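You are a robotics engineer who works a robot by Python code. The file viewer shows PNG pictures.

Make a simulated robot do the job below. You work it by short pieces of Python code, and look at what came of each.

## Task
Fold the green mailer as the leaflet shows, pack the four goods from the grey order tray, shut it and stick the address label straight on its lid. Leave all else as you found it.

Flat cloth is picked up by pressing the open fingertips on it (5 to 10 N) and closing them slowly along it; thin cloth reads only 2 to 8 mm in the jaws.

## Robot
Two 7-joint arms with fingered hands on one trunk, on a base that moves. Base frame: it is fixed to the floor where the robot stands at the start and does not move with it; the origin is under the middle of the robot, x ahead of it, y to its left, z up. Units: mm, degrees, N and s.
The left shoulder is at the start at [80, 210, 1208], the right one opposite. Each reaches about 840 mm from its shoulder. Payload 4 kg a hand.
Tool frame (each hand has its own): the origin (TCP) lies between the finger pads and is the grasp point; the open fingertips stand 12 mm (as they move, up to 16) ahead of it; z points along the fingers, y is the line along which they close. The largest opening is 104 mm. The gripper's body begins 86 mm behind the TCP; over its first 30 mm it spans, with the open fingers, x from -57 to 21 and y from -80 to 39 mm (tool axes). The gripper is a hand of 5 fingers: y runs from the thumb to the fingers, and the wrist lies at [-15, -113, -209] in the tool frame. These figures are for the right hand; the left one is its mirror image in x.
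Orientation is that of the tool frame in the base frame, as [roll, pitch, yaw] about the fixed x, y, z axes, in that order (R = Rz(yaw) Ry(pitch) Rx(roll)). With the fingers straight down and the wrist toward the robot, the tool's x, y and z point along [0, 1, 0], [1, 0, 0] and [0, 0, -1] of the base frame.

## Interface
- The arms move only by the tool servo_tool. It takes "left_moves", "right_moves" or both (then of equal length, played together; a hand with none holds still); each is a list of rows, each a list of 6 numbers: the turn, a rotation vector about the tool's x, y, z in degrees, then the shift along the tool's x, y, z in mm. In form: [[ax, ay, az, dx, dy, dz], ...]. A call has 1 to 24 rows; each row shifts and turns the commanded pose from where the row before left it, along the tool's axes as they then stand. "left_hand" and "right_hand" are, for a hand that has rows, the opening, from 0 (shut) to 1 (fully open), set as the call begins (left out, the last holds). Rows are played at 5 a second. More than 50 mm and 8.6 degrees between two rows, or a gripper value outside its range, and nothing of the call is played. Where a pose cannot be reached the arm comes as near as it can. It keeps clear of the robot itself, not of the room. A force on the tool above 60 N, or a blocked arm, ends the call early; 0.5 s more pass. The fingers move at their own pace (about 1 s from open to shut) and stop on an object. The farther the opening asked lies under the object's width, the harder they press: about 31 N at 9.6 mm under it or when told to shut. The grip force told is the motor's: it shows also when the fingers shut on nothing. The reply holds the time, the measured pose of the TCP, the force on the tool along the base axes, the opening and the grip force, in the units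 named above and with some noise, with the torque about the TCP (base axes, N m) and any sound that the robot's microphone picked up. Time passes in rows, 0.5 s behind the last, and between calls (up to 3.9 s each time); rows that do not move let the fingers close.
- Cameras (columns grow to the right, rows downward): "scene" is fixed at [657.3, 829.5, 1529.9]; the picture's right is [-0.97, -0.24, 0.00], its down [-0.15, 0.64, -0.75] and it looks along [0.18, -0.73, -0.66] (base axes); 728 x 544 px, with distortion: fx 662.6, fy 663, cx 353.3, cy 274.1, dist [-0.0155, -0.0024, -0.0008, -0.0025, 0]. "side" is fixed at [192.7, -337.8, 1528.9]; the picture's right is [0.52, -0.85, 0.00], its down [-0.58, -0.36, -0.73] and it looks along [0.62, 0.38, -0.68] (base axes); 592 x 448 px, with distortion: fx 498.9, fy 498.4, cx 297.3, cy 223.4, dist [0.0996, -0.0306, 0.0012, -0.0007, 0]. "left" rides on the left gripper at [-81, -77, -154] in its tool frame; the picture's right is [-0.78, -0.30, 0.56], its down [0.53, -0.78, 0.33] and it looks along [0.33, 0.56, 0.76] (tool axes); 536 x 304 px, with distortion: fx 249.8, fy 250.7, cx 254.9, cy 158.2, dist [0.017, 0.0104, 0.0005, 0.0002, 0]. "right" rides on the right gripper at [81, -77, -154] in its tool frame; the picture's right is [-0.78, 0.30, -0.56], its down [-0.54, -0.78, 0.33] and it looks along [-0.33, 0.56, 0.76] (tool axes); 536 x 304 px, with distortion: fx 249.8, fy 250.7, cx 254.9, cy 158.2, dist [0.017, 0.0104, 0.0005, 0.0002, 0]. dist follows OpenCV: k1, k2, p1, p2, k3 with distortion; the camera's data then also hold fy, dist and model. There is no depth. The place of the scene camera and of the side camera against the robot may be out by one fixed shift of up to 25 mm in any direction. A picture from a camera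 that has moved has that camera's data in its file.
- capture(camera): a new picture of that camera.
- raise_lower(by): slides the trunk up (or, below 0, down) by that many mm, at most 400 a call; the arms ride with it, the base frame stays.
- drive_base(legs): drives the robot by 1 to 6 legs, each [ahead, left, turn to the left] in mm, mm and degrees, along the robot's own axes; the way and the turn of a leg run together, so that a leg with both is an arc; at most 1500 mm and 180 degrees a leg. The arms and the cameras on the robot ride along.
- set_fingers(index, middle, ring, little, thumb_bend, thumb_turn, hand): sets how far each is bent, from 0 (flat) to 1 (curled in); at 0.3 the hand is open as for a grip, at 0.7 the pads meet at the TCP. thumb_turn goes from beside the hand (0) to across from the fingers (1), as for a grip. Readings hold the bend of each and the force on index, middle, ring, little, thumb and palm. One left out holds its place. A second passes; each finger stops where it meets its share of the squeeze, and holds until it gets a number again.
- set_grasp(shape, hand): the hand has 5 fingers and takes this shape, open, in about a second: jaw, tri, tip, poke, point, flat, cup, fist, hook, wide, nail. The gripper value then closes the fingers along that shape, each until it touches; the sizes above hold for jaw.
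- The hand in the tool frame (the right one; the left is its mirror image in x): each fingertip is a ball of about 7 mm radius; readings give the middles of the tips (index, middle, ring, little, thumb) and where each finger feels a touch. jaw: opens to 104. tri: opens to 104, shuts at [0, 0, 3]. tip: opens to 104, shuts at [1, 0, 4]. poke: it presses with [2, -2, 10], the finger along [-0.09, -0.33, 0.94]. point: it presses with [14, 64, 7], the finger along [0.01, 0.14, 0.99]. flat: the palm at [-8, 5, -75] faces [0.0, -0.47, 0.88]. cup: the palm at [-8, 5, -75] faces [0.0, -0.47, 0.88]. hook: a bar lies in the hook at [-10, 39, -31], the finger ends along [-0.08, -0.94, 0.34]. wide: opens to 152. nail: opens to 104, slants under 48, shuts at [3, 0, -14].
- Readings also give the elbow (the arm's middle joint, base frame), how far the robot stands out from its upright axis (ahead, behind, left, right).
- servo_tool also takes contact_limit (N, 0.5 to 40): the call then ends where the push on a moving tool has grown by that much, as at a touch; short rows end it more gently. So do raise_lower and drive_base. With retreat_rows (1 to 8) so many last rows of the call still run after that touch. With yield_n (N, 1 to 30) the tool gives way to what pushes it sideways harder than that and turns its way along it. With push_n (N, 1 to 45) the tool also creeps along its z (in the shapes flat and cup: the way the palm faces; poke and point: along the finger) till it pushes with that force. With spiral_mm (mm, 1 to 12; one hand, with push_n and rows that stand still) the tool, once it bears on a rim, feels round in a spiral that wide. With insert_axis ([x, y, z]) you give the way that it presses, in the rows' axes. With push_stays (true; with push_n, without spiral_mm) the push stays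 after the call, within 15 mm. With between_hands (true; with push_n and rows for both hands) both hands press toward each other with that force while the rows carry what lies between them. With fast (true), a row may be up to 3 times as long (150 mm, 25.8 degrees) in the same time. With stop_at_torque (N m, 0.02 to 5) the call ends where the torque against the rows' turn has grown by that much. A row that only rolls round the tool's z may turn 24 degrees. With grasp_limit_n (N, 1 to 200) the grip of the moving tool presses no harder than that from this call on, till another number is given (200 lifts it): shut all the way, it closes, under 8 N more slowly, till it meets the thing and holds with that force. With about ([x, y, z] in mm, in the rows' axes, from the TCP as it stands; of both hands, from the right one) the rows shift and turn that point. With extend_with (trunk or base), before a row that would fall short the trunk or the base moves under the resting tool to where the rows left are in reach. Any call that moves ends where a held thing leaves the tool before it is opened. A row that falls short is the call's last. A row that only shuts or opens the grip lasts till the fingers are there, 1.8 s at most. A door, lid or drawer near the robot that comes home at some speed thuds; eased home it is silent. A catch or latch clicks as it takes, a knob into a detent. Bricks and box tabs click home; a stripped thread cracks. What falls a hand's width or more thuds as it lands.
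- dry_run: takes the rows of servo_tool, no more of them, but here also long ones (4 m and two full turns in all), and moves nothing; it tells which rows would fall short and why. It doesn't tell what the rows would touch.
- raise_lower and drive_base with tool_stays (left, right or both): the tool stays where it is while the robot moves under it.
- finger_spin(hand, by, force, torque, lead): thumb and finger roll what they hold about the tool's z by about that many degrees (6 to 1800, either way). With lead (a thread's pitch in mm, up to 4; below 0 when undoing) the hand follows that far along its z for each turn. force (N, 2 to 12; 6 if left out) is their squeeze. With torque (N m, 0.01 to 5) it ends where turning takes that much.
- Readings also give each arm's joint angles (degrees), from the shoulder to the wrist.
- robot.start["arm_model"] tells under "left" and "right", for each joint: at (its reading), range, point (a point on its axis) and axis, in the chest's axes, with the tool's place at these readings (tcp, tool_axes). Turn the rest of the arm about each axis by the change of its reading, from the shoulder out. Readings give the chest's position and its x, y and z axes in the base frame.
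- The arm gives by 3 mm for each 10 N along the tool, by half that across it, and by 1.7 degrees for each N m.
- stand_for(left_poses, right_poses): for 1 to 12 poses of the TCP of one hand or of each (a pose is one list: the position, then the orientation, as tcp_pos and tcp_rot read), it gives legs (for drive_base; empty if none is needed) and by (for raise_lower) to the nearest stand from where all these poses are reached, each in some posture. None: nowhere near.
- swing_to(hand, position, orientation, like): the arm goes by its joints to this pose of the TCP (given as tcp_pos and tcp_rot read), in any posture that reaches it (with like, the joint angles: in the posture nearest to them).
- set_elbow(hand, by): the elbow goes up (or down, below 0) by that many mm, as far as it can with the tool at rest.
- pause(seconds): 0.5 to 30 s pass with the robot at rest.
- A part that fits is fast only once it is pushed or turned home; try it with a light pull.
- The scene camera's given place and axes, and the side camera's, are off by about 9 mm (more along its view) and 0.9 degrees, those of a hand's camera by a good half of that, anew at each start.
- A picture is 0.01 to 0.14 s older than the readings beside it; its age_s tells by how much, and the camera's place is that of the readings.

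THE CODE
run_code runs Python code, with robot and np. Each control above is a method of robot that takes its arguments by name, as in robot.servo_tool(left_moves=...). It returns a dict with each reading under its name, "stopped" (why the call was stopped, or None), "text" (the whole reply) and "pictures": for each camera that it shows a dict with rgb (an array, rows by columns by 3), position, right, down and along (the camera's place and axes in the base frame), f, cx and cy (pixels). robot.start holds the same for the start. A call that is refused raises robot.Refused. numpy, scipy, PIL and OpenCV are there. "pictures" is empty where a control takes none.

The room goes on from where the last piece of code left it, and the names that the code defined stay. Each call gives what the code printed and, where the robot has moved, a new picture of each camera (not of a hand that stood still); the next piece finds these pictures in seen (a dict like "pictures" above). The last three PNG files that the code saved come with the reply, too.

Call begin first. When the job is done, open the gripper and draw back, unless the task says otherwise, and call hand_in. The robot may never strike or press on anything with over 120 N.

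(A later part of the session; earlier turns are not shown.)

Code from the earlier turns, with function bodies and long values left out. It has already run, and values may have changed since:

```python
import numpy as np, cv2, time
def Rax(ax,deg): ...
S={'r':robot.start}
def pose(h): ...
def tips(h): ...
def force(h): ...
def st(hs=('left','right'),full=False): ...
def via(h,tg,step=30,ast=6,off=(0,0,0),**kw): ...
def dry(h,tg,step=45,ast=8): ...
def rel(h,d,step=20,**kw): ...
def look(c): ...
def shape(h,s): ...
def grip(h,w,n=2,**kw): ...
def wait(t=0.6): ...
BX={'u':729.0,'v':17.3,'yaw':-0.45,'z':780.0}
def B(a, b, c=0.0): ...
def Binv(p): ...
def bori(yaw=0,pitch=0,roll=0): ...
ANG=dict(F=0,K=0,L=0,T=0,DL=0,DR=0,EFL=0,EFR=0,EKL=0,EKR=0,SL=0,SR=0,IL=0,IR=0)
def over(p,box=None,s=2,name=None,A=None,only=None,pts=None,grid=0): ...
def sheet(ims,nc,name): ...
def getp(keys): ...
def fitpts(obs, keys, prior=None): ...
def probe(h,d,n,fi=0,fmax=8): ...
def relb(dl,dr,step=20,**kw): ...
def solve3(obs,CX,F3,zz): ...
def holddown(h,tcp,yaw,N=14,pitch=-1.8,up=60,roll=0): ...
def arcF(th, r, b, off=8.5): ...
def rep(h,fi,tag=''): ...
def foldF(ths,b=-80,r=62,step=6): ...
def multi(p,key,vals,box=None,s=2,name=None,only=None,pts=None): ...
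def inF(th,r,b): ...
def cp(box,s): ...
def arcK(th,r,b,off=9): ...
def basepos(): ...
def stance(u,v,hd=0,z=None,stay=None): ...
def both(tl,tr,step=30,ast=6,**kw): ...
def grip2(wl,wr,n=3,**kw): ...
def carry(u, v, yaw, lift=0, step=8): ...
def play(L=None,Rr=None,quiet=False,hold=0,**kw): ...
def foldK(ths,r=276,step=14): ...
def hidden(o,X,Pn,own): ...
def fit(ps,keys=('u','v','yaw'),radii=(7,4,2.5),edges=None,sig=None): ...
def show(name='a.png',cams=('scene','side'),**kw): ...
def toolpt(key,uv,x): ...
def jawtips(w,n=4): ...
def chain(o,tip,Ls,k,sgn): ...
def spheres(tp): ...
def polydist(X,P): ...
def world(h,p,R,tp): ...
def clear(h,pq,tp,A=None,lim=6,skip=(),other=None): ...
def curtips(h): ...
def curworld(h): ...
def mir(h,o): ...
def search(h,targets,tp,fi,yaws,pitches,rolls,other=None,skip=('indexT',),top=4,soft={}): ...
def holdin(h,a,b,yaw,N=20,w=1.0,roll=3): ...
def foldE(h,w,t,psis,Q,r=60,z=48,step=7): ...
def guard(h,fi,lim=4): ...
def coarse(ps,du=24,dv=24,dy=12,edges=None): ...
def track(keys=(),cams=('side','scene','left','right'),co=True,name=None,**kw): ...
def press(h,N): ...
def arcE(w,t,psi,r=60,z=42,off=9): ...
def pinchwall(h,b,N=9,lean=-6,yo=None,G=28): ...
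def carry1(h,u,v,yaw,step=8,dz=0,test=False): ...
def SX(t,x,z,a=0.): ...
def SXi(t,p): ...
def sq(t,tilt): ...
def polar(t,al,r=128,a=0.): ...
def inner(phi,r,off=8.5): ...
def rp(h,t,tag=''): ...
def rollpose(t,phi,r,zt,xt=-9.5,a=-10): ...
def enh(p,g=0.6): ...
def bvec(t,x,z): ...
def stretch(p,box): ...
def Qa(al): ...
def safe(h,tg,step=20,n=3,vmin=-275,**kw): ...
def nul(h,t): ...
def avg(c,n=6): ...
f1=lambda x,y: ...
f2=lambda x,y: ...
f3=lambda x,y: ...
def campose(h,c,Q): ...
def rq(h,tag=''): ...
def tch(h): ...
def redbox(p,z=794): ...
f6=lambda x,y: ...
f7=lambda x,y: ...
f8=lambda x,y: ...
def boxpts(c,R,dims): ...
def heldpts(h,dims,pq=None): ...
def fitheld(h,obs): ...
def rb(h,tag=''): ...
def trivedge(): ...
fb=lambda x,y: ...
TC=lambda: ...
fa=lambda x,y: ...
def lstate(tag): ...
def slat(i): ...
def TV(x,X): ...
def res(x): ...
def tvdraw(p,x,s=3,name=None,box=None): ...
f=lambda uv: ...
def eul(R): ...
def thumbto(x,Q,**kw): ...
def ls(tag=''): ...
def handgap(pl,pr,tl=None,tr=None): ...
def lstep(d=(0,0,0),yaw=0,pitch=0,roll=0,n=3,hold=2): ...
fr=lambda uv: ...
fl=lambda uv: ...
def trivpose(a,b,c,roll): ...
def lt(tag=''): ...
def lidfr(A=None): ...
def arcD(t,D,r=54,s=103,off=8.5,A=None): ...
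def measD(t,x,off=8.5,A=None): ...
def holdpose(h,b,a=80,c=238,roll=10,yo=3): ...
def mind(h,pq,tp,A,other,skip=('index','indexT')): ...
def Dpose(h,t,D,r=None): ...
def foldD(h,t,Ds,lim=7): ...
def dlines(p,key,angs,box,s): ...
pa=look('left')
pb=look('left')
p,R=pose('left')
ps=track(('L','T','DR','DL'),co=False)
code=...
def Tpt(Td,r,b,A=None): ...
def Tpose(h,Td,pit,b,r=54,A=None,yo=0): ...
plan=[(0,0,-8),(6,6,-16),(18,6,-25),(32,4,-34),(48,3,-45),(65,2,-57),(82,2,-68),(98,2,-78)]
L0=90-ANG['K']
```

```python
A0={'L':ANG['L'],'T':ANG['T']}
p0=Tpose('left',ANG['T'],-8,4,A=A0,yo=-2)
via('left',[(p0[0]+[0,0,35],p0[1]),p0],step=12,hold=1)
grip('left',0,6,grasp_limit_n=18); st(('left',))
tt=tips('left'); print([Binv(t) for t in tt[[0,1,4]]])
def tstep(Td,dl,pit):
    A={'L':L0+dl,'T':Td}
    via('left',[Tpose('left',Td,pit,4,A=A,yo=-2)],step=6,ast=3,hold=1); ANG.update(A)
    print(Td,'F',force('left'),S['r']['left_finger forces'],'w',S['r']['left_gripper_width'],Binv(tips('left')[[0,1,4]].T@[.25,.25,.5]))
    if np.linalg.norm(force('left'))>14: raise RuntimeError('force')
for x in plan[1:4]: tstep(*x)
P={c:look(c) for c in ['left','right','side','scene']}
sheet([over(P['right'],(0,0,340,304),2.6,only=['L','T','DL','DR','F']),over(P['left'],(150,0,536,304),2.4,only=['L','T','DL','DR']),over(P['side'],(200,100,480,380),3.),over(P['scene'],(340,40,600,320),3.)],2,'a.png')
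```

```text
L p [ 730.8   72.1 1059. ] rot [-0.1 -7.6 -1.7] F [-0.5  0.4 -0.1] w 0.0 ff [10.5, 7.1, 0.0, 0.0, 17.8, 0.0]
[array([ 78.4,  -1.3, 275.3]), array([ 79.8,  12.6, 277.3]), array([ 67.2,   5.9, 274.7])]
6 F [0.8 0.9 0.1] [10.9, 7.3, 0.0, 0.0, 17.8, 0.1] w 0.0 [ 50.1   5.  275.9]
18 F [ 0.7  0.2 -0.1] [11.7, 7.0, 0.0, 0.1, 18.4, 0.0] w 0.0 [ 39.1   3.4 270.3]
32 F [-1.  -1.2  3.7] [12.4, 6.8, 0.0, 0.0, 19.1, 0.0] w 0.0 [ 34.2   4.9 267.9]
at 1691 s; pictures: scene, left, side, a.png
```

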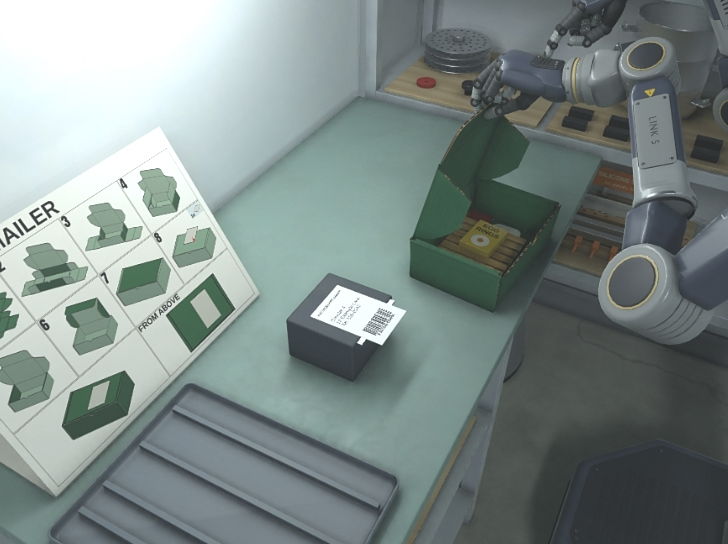

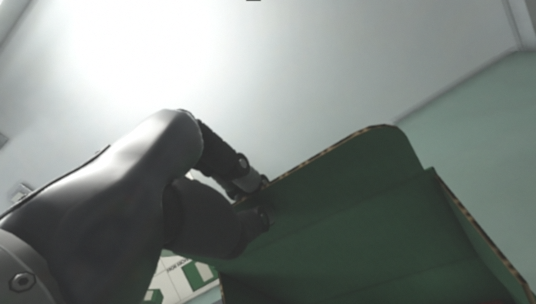

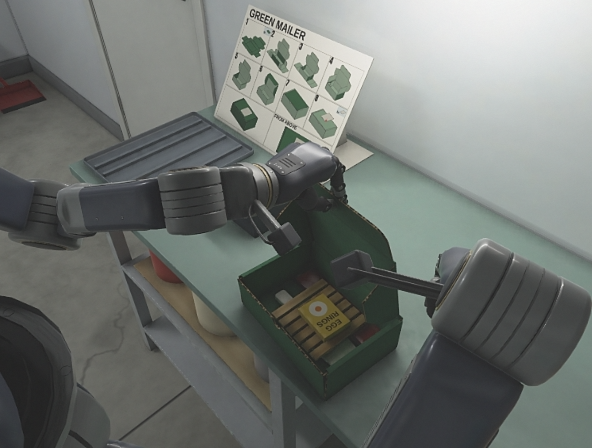

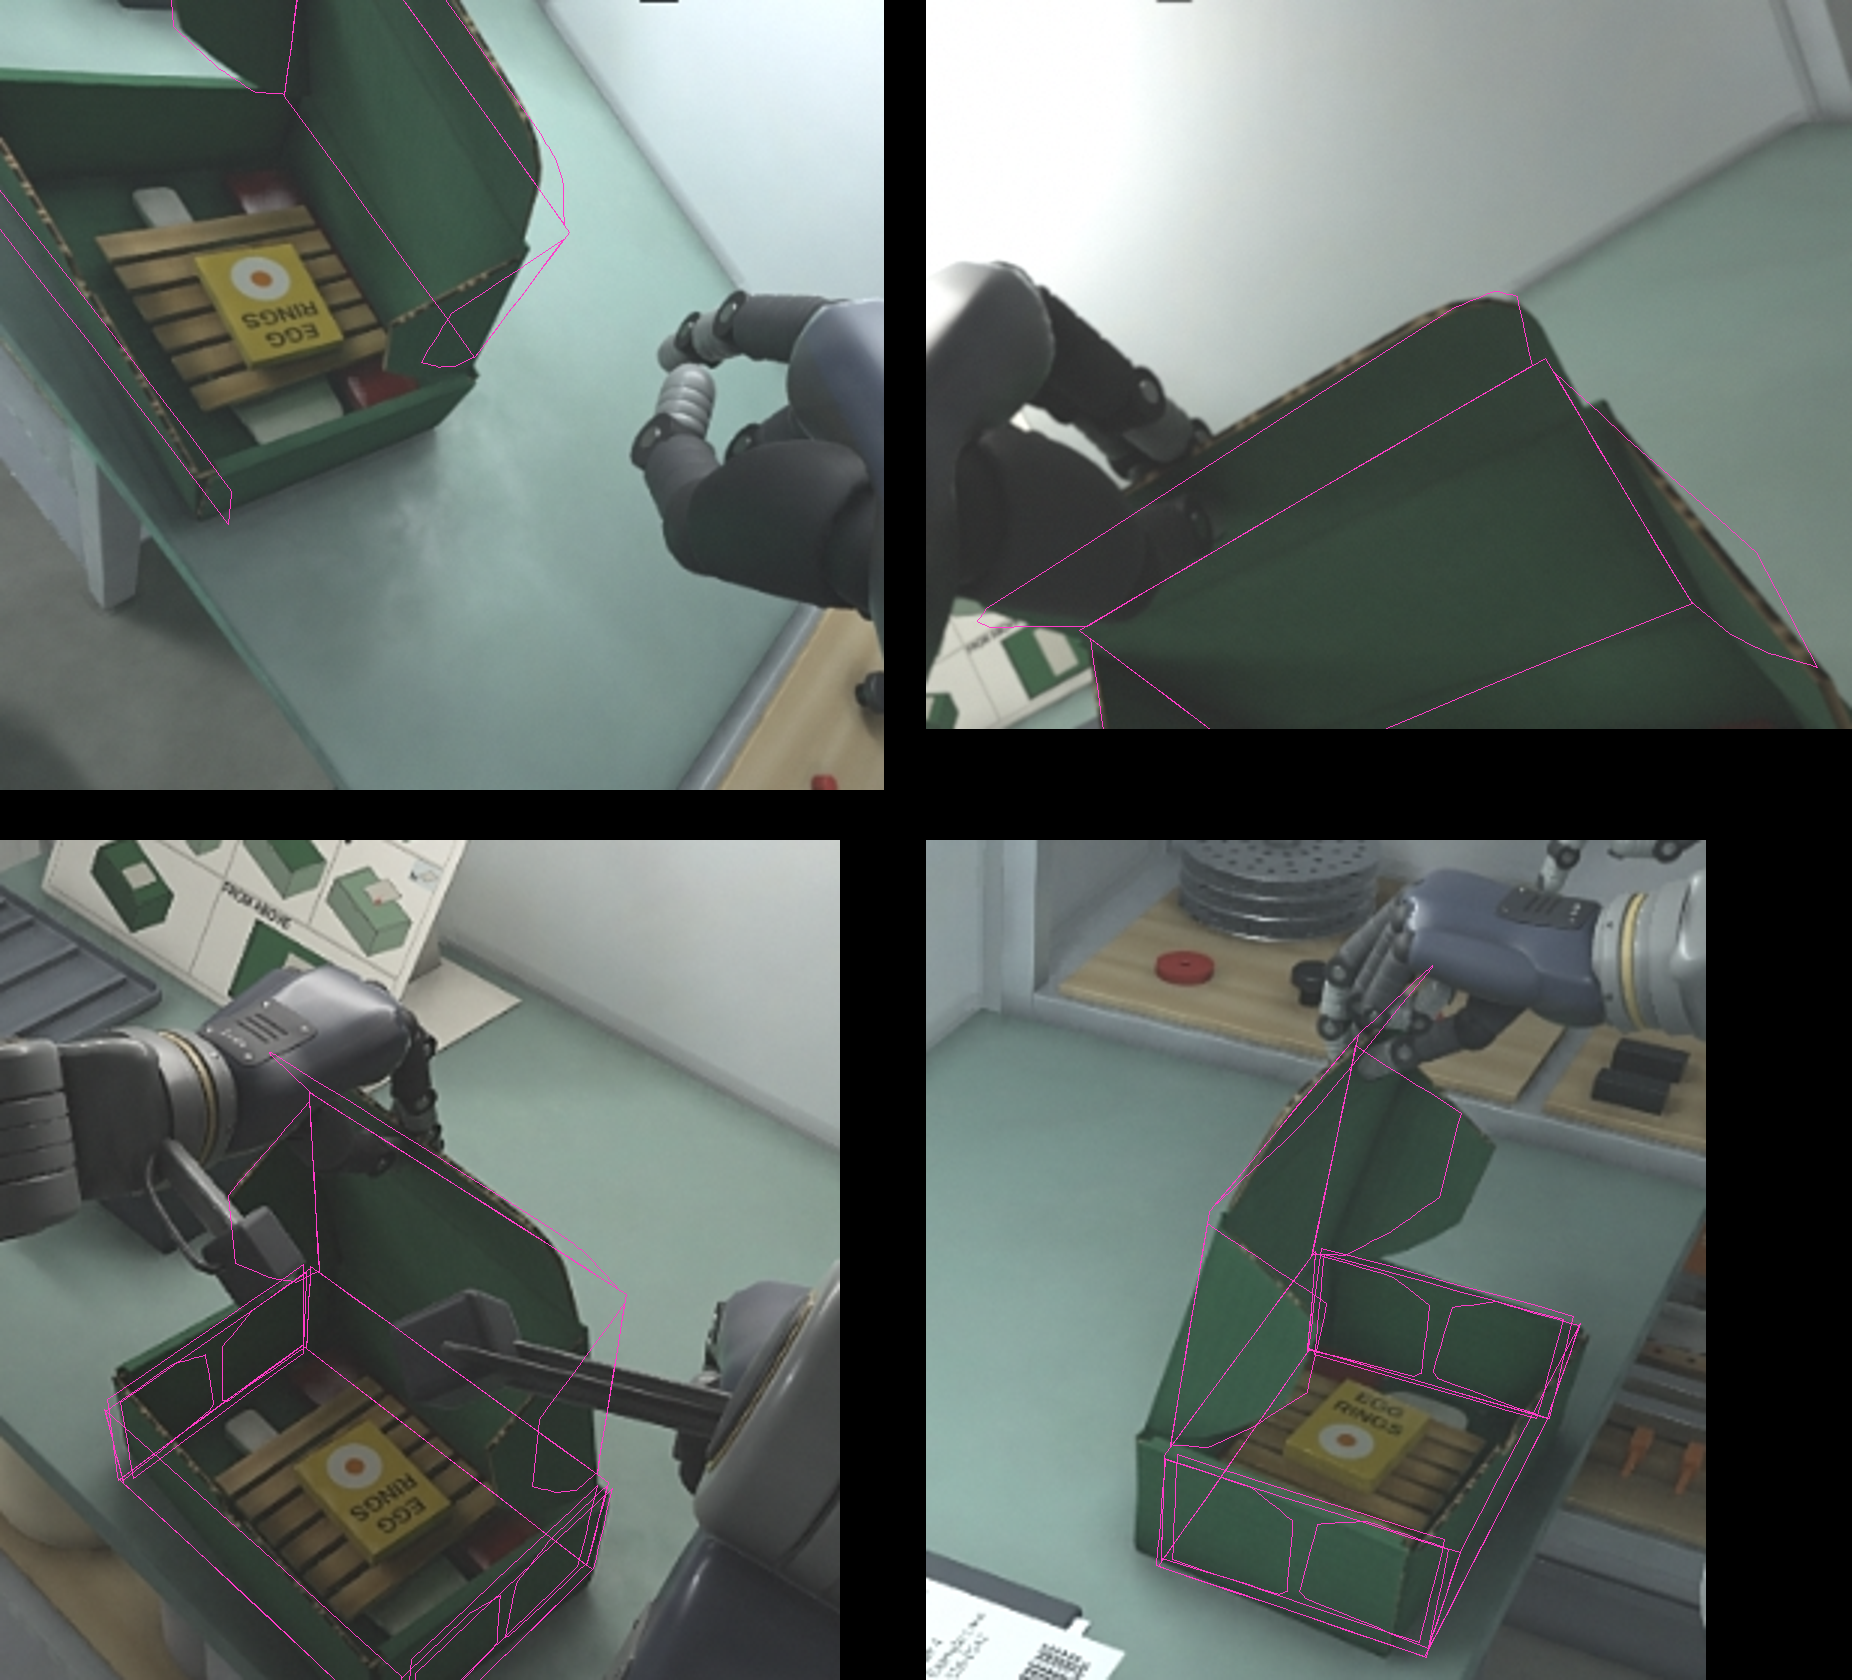

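```python
ANG.update(L=L0+8,T=22)
ps=[look(c) for c in ('side','scene','left','right')]
coarse(ps,du=12,dv=16,dy=10)
fit(ps,('u','v','yaw','L','T'))
fit(ps,('u','v','yaw','L','T','K','F'))
print(Binv(tips('left')[[0,1,4]].T@[.25,.25,.5]),Tpt(ANG['T'],54,4),S['r']['left_torque'])
sheet([over(ps[3],(0,0,340,304),2.6,only=['L','T','DL','DR','F','SR']),over(ps[2],(150,0,536,304),2.4,only=['L','T','DL','DR']),over(ps[0],(200,130,480,410),3.),over(ps[1],(340,40,600,320),3.)],2,'a.png')
```

```text
coarse {'u': np.float64(654.0141367454632), 'v': np.float64(74.61881976949962), 'yaw': np.float64(-6.556361214496633), 'z': 780.0}
fit {'u': 656.5, 'v': 75.7, 'yaw': -6.1, 'L': 13.2, 'T': 11.4} n [26, 80, 7, 67] med 0.48
fit {'u': 657.0, 'v': 75.7, 'yaw': -5.9, 'L': 10.5, 'T': 13.1, 'K': 89.4, 'F': 84.7} n [25, 85, 8, 73] med 0.47
[ 31.3  -0.7 267.9] [ 31.   4. 271.] [0.05, 0.13, 0.03]
at 1691 s; pictures: a.png
```

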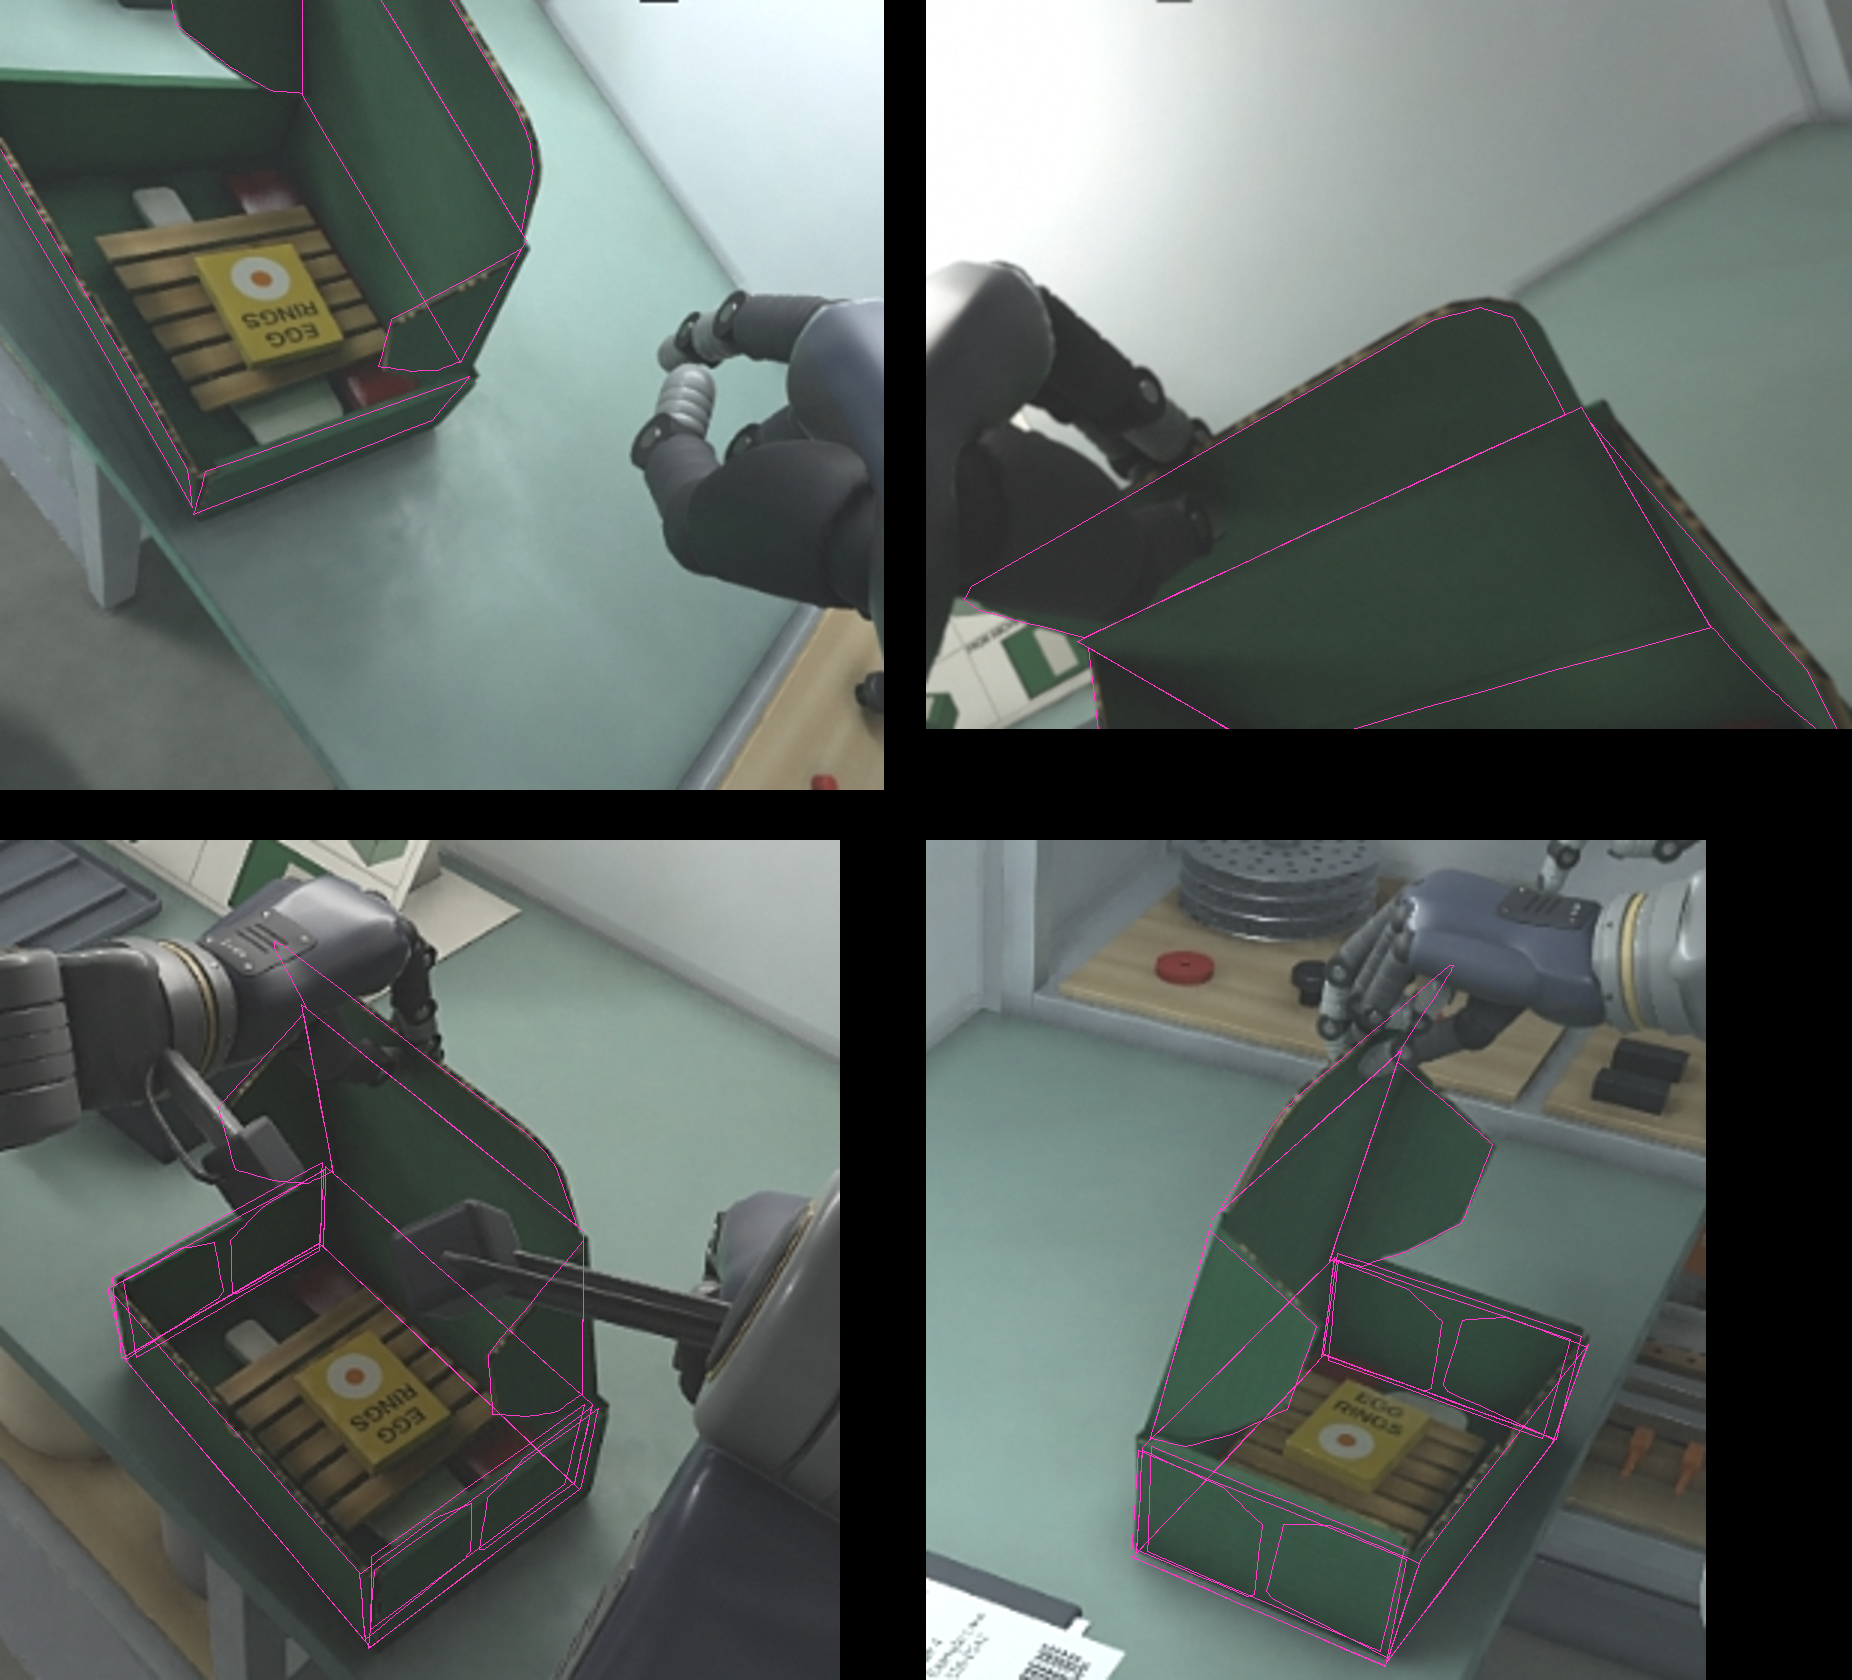

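```python
pinch_o=np.array(S['r']['left_fingertips'])[[0,1,4]].T@[.25,.25,.5]; print(pinch_o)
R_ref=pose('left')[1]; pit_ref=-34; b_ref=-0.7
def tstep2(Td,lean,pit,r=51):
    A={'L':90-ANG['K']+lean,'T':Td}
    Q=Rax(Rax('z',BX['yaw'])@[0,1,0],pit-pit_ref)@R_ref
    via('left',[(B(*Tpt(Td,r,b_ref,A))-Q@pinch_o,Q)],step=5,ast=3,hold=1); ANG.update(A)
    print(Td,'F',force('left'),S['r']['left_torque'],S['r']['left_finger forces'],Binv(tips('left')[[0,1,4]].T@[.25,.25,.5]))
    if np.linalg.norm(force('left'))>14: raise RuntimeError('force')
for x in [(30,7,-40),(45,5,-47),(62,4,-57)]: tstep2(*x)
ps=track(('L','T'),co=False)
sheet([over(ps[3],(0,0,340,304),2.6,only=['L','T','DL','DR','F','SR']),over(ps[2],(150,0,536,304),2.4,only=['L','T','DL','DR']),over(ps[0],(200,130,480,410),3.),over(ps[1],(340,40,600,320),3.)],2,'a.png')
```

```text
[ 0.5 -1.7  3.5]
30 F [-2.6  1.3  8.3] [-0.02, 0.14, 0.04] [13.1, 7.7, 0.1, 0.1, 19.7, 0.0] [ 28.8  -2.3 265.3]
45 F [-2.9  2.3 11.4] [-0.01, 0.12, 0.05] [15.6, 8.9, 0.0, 0.0, 21.8, 0.0] [ 22.8  -1.5 261. ]
62 F [-2.1 -0.4  6. ] [-0.04, 0.08, -0.05] [14.1, 8.3, 0.0, 0.0, 20.4, 0.0] [ 17.6  -4.9 244.5]
fit {'u': 649.9, 'v': 77.9, 'yaw': -7.6, 'L': -4.6, 'T': 77.0} n [13, 36, 1, 33] med 0.4
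at 1694 s; pictures: scene, left, side, a.png
```

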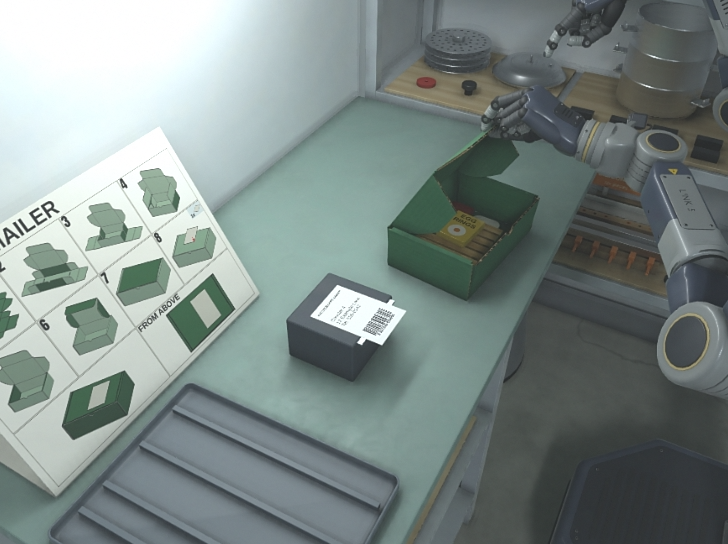

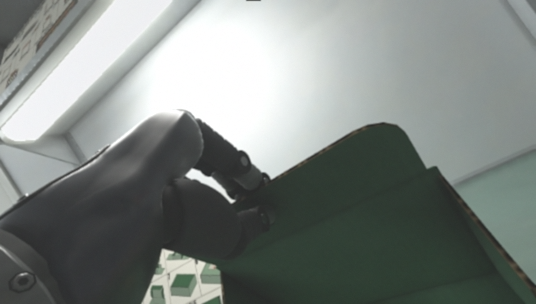

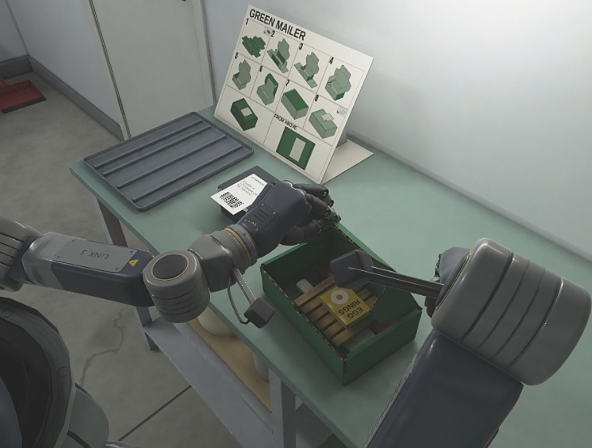

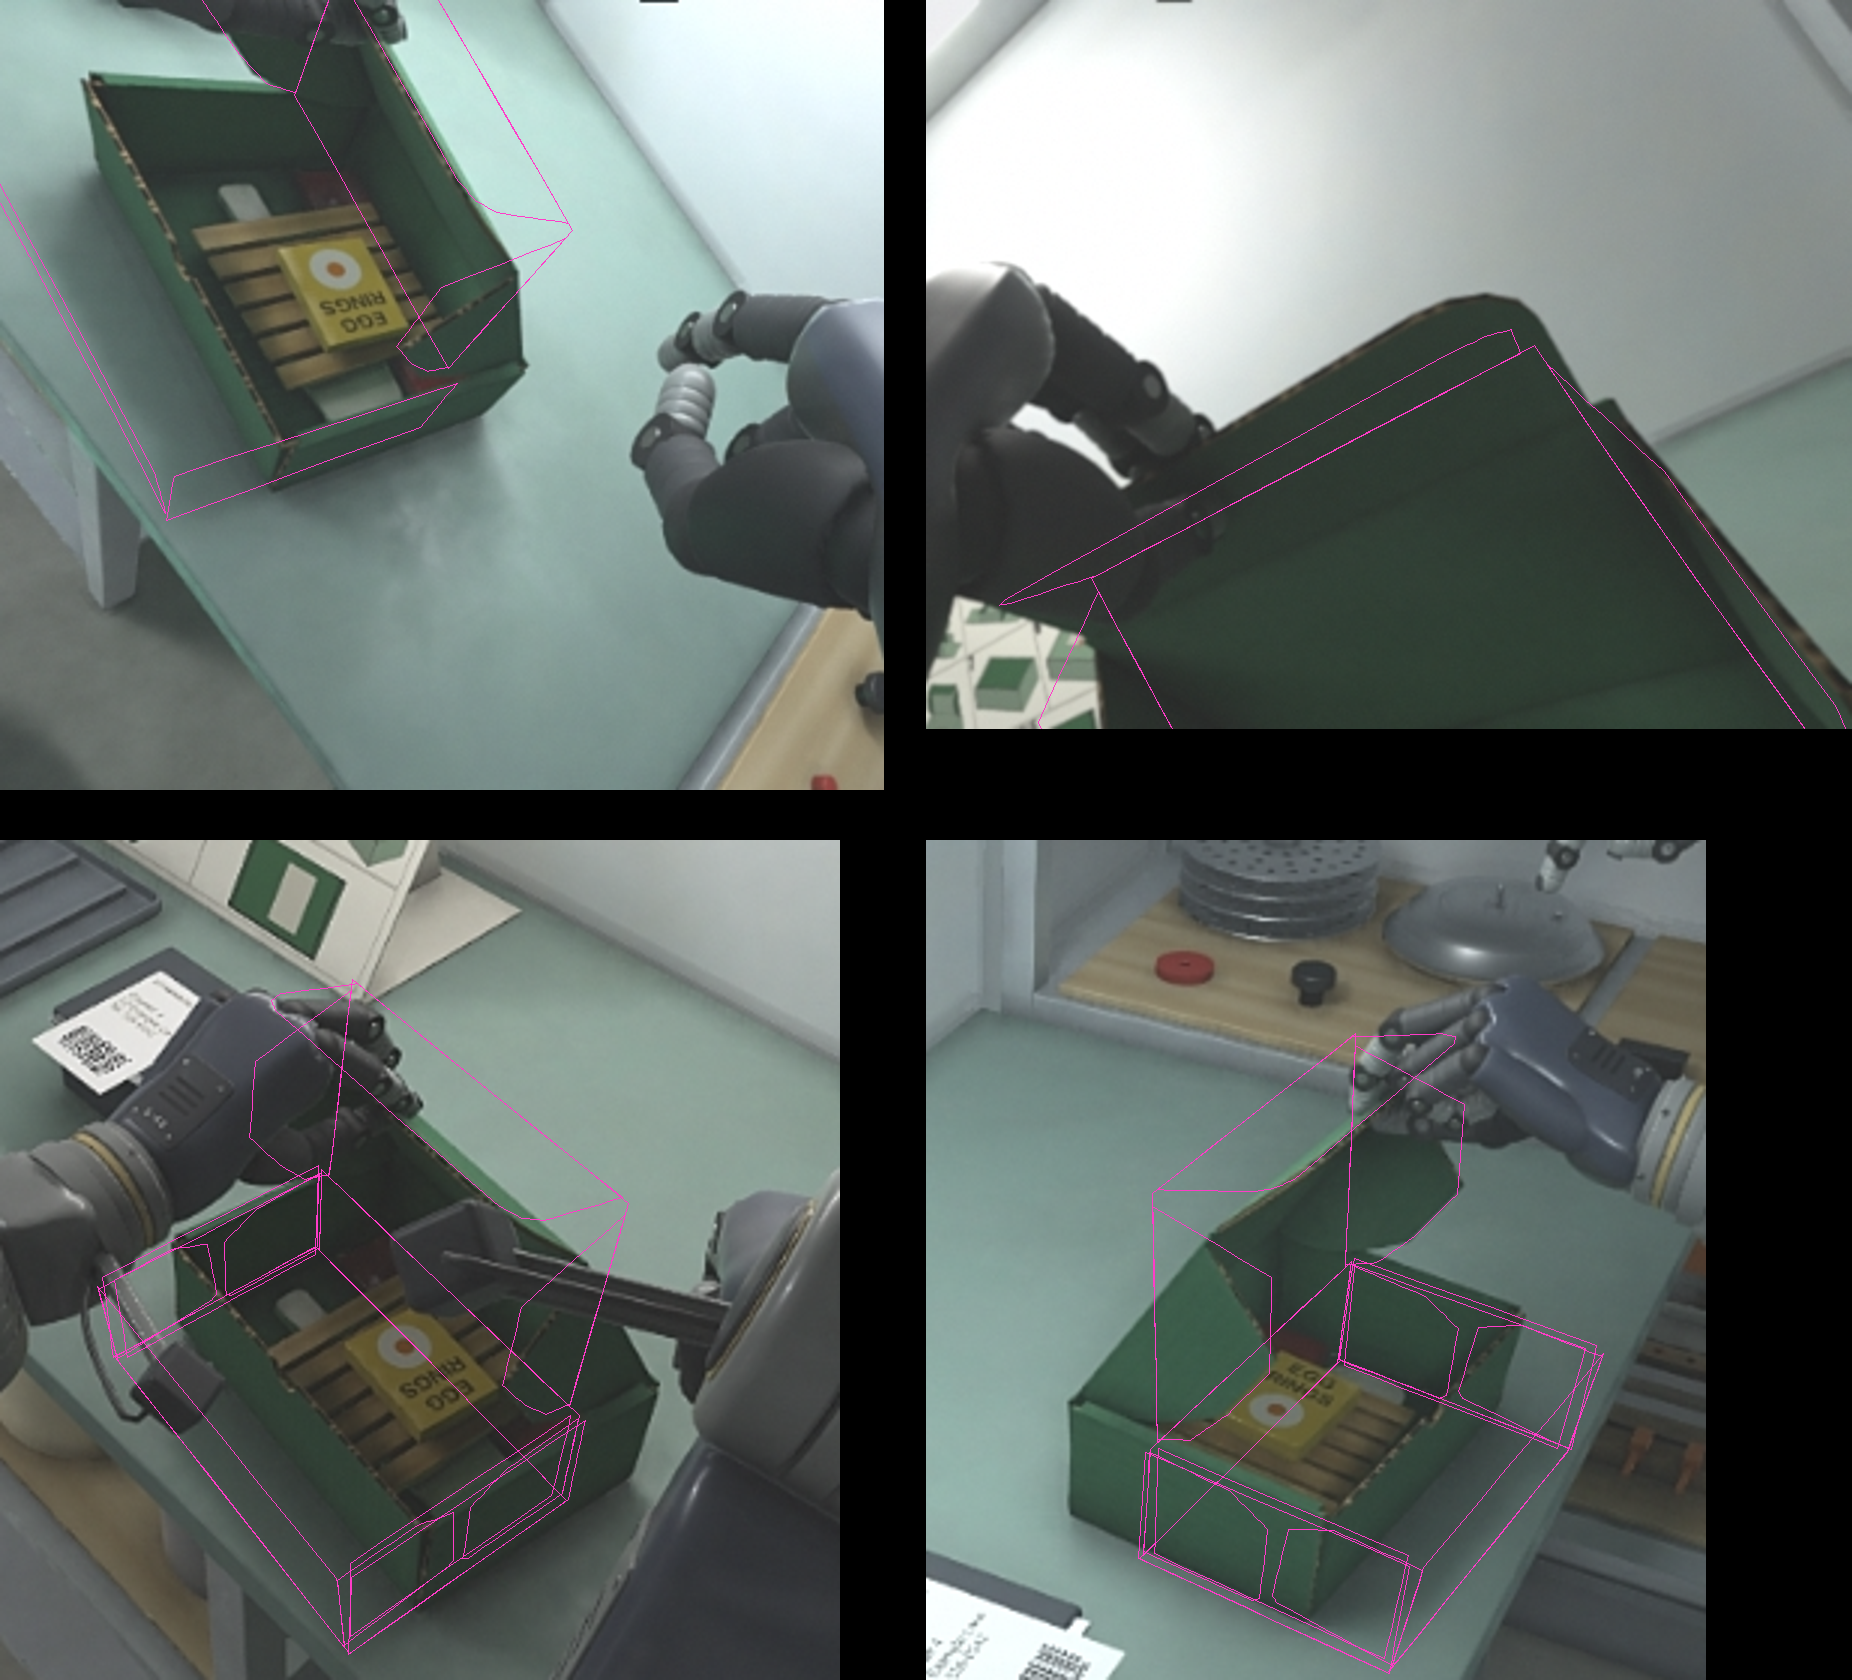

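```python
BX.update(u=702,v=76,yaw=-7.5); ANG.update(L=31,T=15,K=89)
ps=[look(c) for c in ('side','scene','left','right')]
coarse(ps,du=16,dv=12,dy=4)
fit(ps,('u','v','yaw','L','T'))
fit(ps,('u','v','yaw','L','T','K','F'))
wait(1.0)
print(Binv(tips('left')[[0,1,4]].T@[.25,.25,.5]),Tpt(ANG['T'],51,0),S['r']['left_torque'],force('left'),S['r']['left_touch'],S['r']['left_fingertips'])
sheet([over(ps[3],(0,0,340,304),2.6,only=['L','T','DL','DR','F','SR']),over(ps[2],(150,0,536,304),2.4,only=['L','T','DL','DR']),over(ps[0],(200,130,480,410),3.),over(ps[1],(340,40,600,320),3.)],2,'a.png')
```

```text
coarse {'u': np.float64(698.0), 'v': np.float64(64.0), 'yaw': np.float64(-9.5), 'z': 780.0}
fit {'u': 700.4, 'v': 66.2, 'yaw': -7.8, 'L': 29.6, 'T': 11.1} n [60, 103, 0, 91] med 0.46
fit {'u': 700.4, 'v': 66.6, 'yaw': -7.8, 'L': 31.7, 'T': 11.2, 'K': 87.3, 'F': 84.6} n [64, 103, 1, 95] med 0.46
[-24.2   1.5 241.8] [-24.8   0.  243.6] [0.03, 0.08, -0.04] [-1.7  0.6  2.5] [[-8.5, -1.0, 3.0], [10.3, 1.3, 2.9], None, None, [-0.7, -3.6, 2.8]] [[-9.1, 2.5, 3.9], [10.0, 4.9, 4.1], [24.6, -3.9, -65.5], [36.8, -4.9, -70.9], [-0.2, -8.0, 1.7]]
at 1695 s; pictures: scene, side, a.png
```

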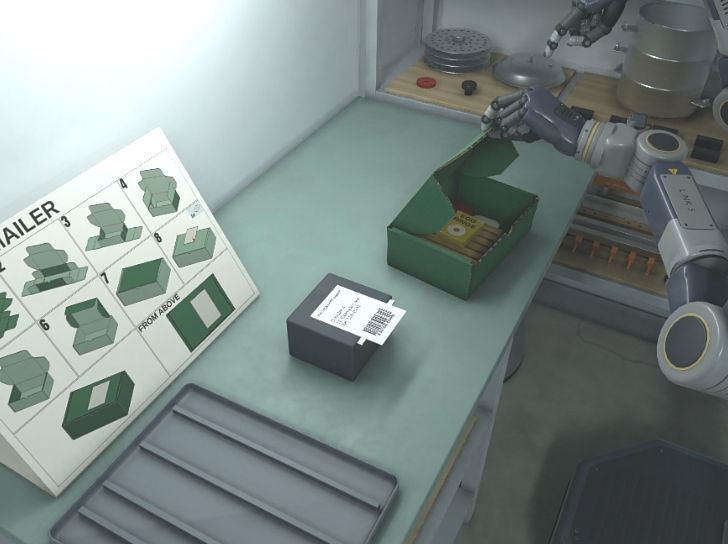

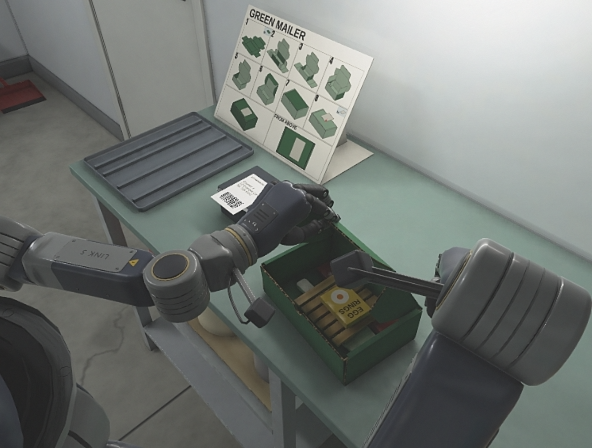

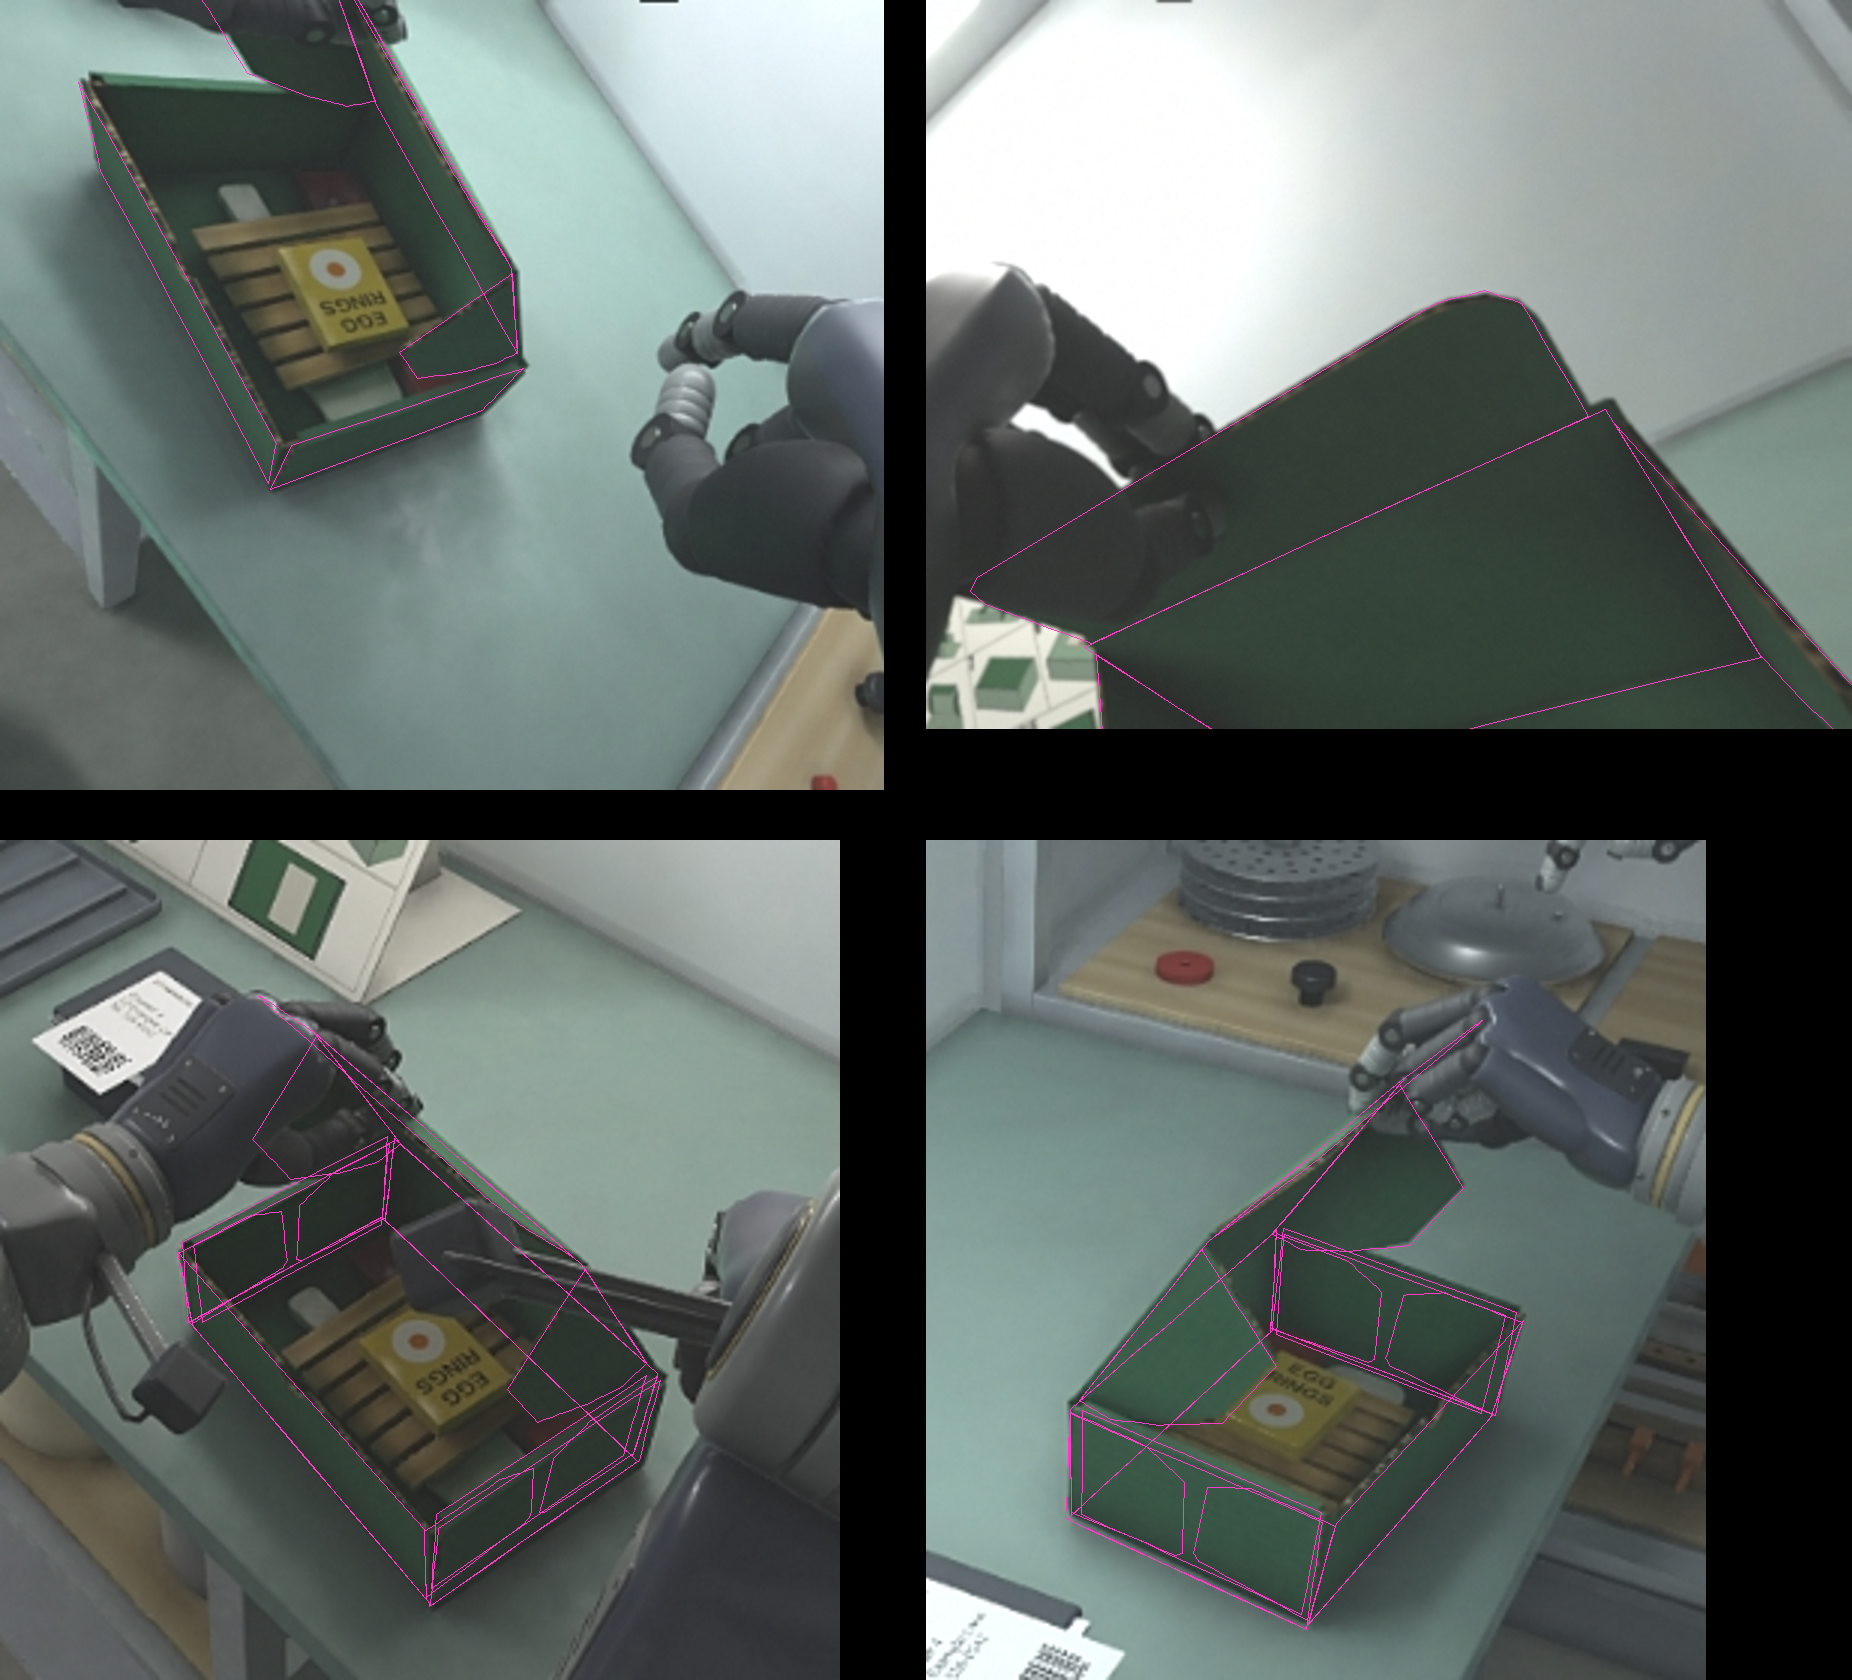

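```python
R_ref=pose('left')[1]; pit_ref=-57; b_ref=1.5
def tstep2(Td,lean,pit,r=50):
    A={'L':90-ANG['K']+lean,'T':Td}
    Q=Rax(Rax('z',BX['yaw'])@[0,1,0],pit-pit_ref)@R_ref
    via('left',[(B(*Tpt(Td,r,b_ref,A))-Q@pinch_o,Q)],step=6,ast=3,hold=2); ANG.update(A)
    print(Td,'F',force('left'),S['r']['left_torque'],S['r']['left_finger forces'],Binv(tips('left')[[0,1,4]].T@[.25,.25,.5]))
    if np.linalg.norm(force('left'))>22: raise RuntimeError('force')
for x in [(11,20,-48),(11,11,-39),(12,2,-31)]: tstep2(*x)
ps=track(('L','T'),co=False)
b_ref=Binv(tips('left')[[0,1,4]].T@[.25,.25,.5])[1]; R_ref=pose('left')[1]; pit_ref=-31
for x in [(28,-1,-44),(42,-3,-56)]: tstep2(*x)
ps=track(('L','T','K'),co=False)
def quad(ps,only=['L','T','DL','DR','F','SR']): sheet([over(ps[3],(0,0,340,304),2.6,only=only),over(ps[2],(150,0,536,304),2.4,only=only),over(ps[0],(200,130,480,410),3.),over(ps[1],(340,40,600,320),3.)],2,'a.png')
quad(ps)
```

```text
11 F [-0.1  0.6  1.3] [0.0, 0.12, -0.02] [13.6, 6.6, 0.1, 0.0, 20.0, 0.1] [  4.2   2.2 255.5]
11 F [-0.1  0.1 -1.6] [0.04, 0.13, 0.04] [12.8, 6.7, 0.0, 0.0, 20.4, 0.0] [ 32.5  -0.  267. ]
12 F [-0.6 -0.8 -0.4] [0.02, 0.09, 0.0] [12.4, 7.0, 0.0, 0.0, 20.0, 0.0] [ 61.5   2.8 271.8]
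fit {'u': 705.1, 'v': 69.4, 'yaw': -8.9, 'L': 4.8, 'T': 19.1} n [24, 52, 0, 79] med 0.65
28 F [-0.5 -0.7  0.4] [0.03, 0.17, -0.04] [13.6, 9.2, 0.1, 0.0, 23.7, 0.0] [ 57.1  -1.3 265.5]
42 F [-0.5  0.9 -0.6] [0.11, 0.19, 0.02] [13.3, 10.2, 0.1, 0.0, 24.5, 0.0] [ 57.7   3.  260.7]
fit {'u': 702.4, 'v': 71.1, 'yaw': -7.3, 'L': 22.5, 'T': 39.2, 'K': 70.4} n [23, 35, 0, 55] med 0.53
at 1706 s; pictures: scene, left, side, a.png
```

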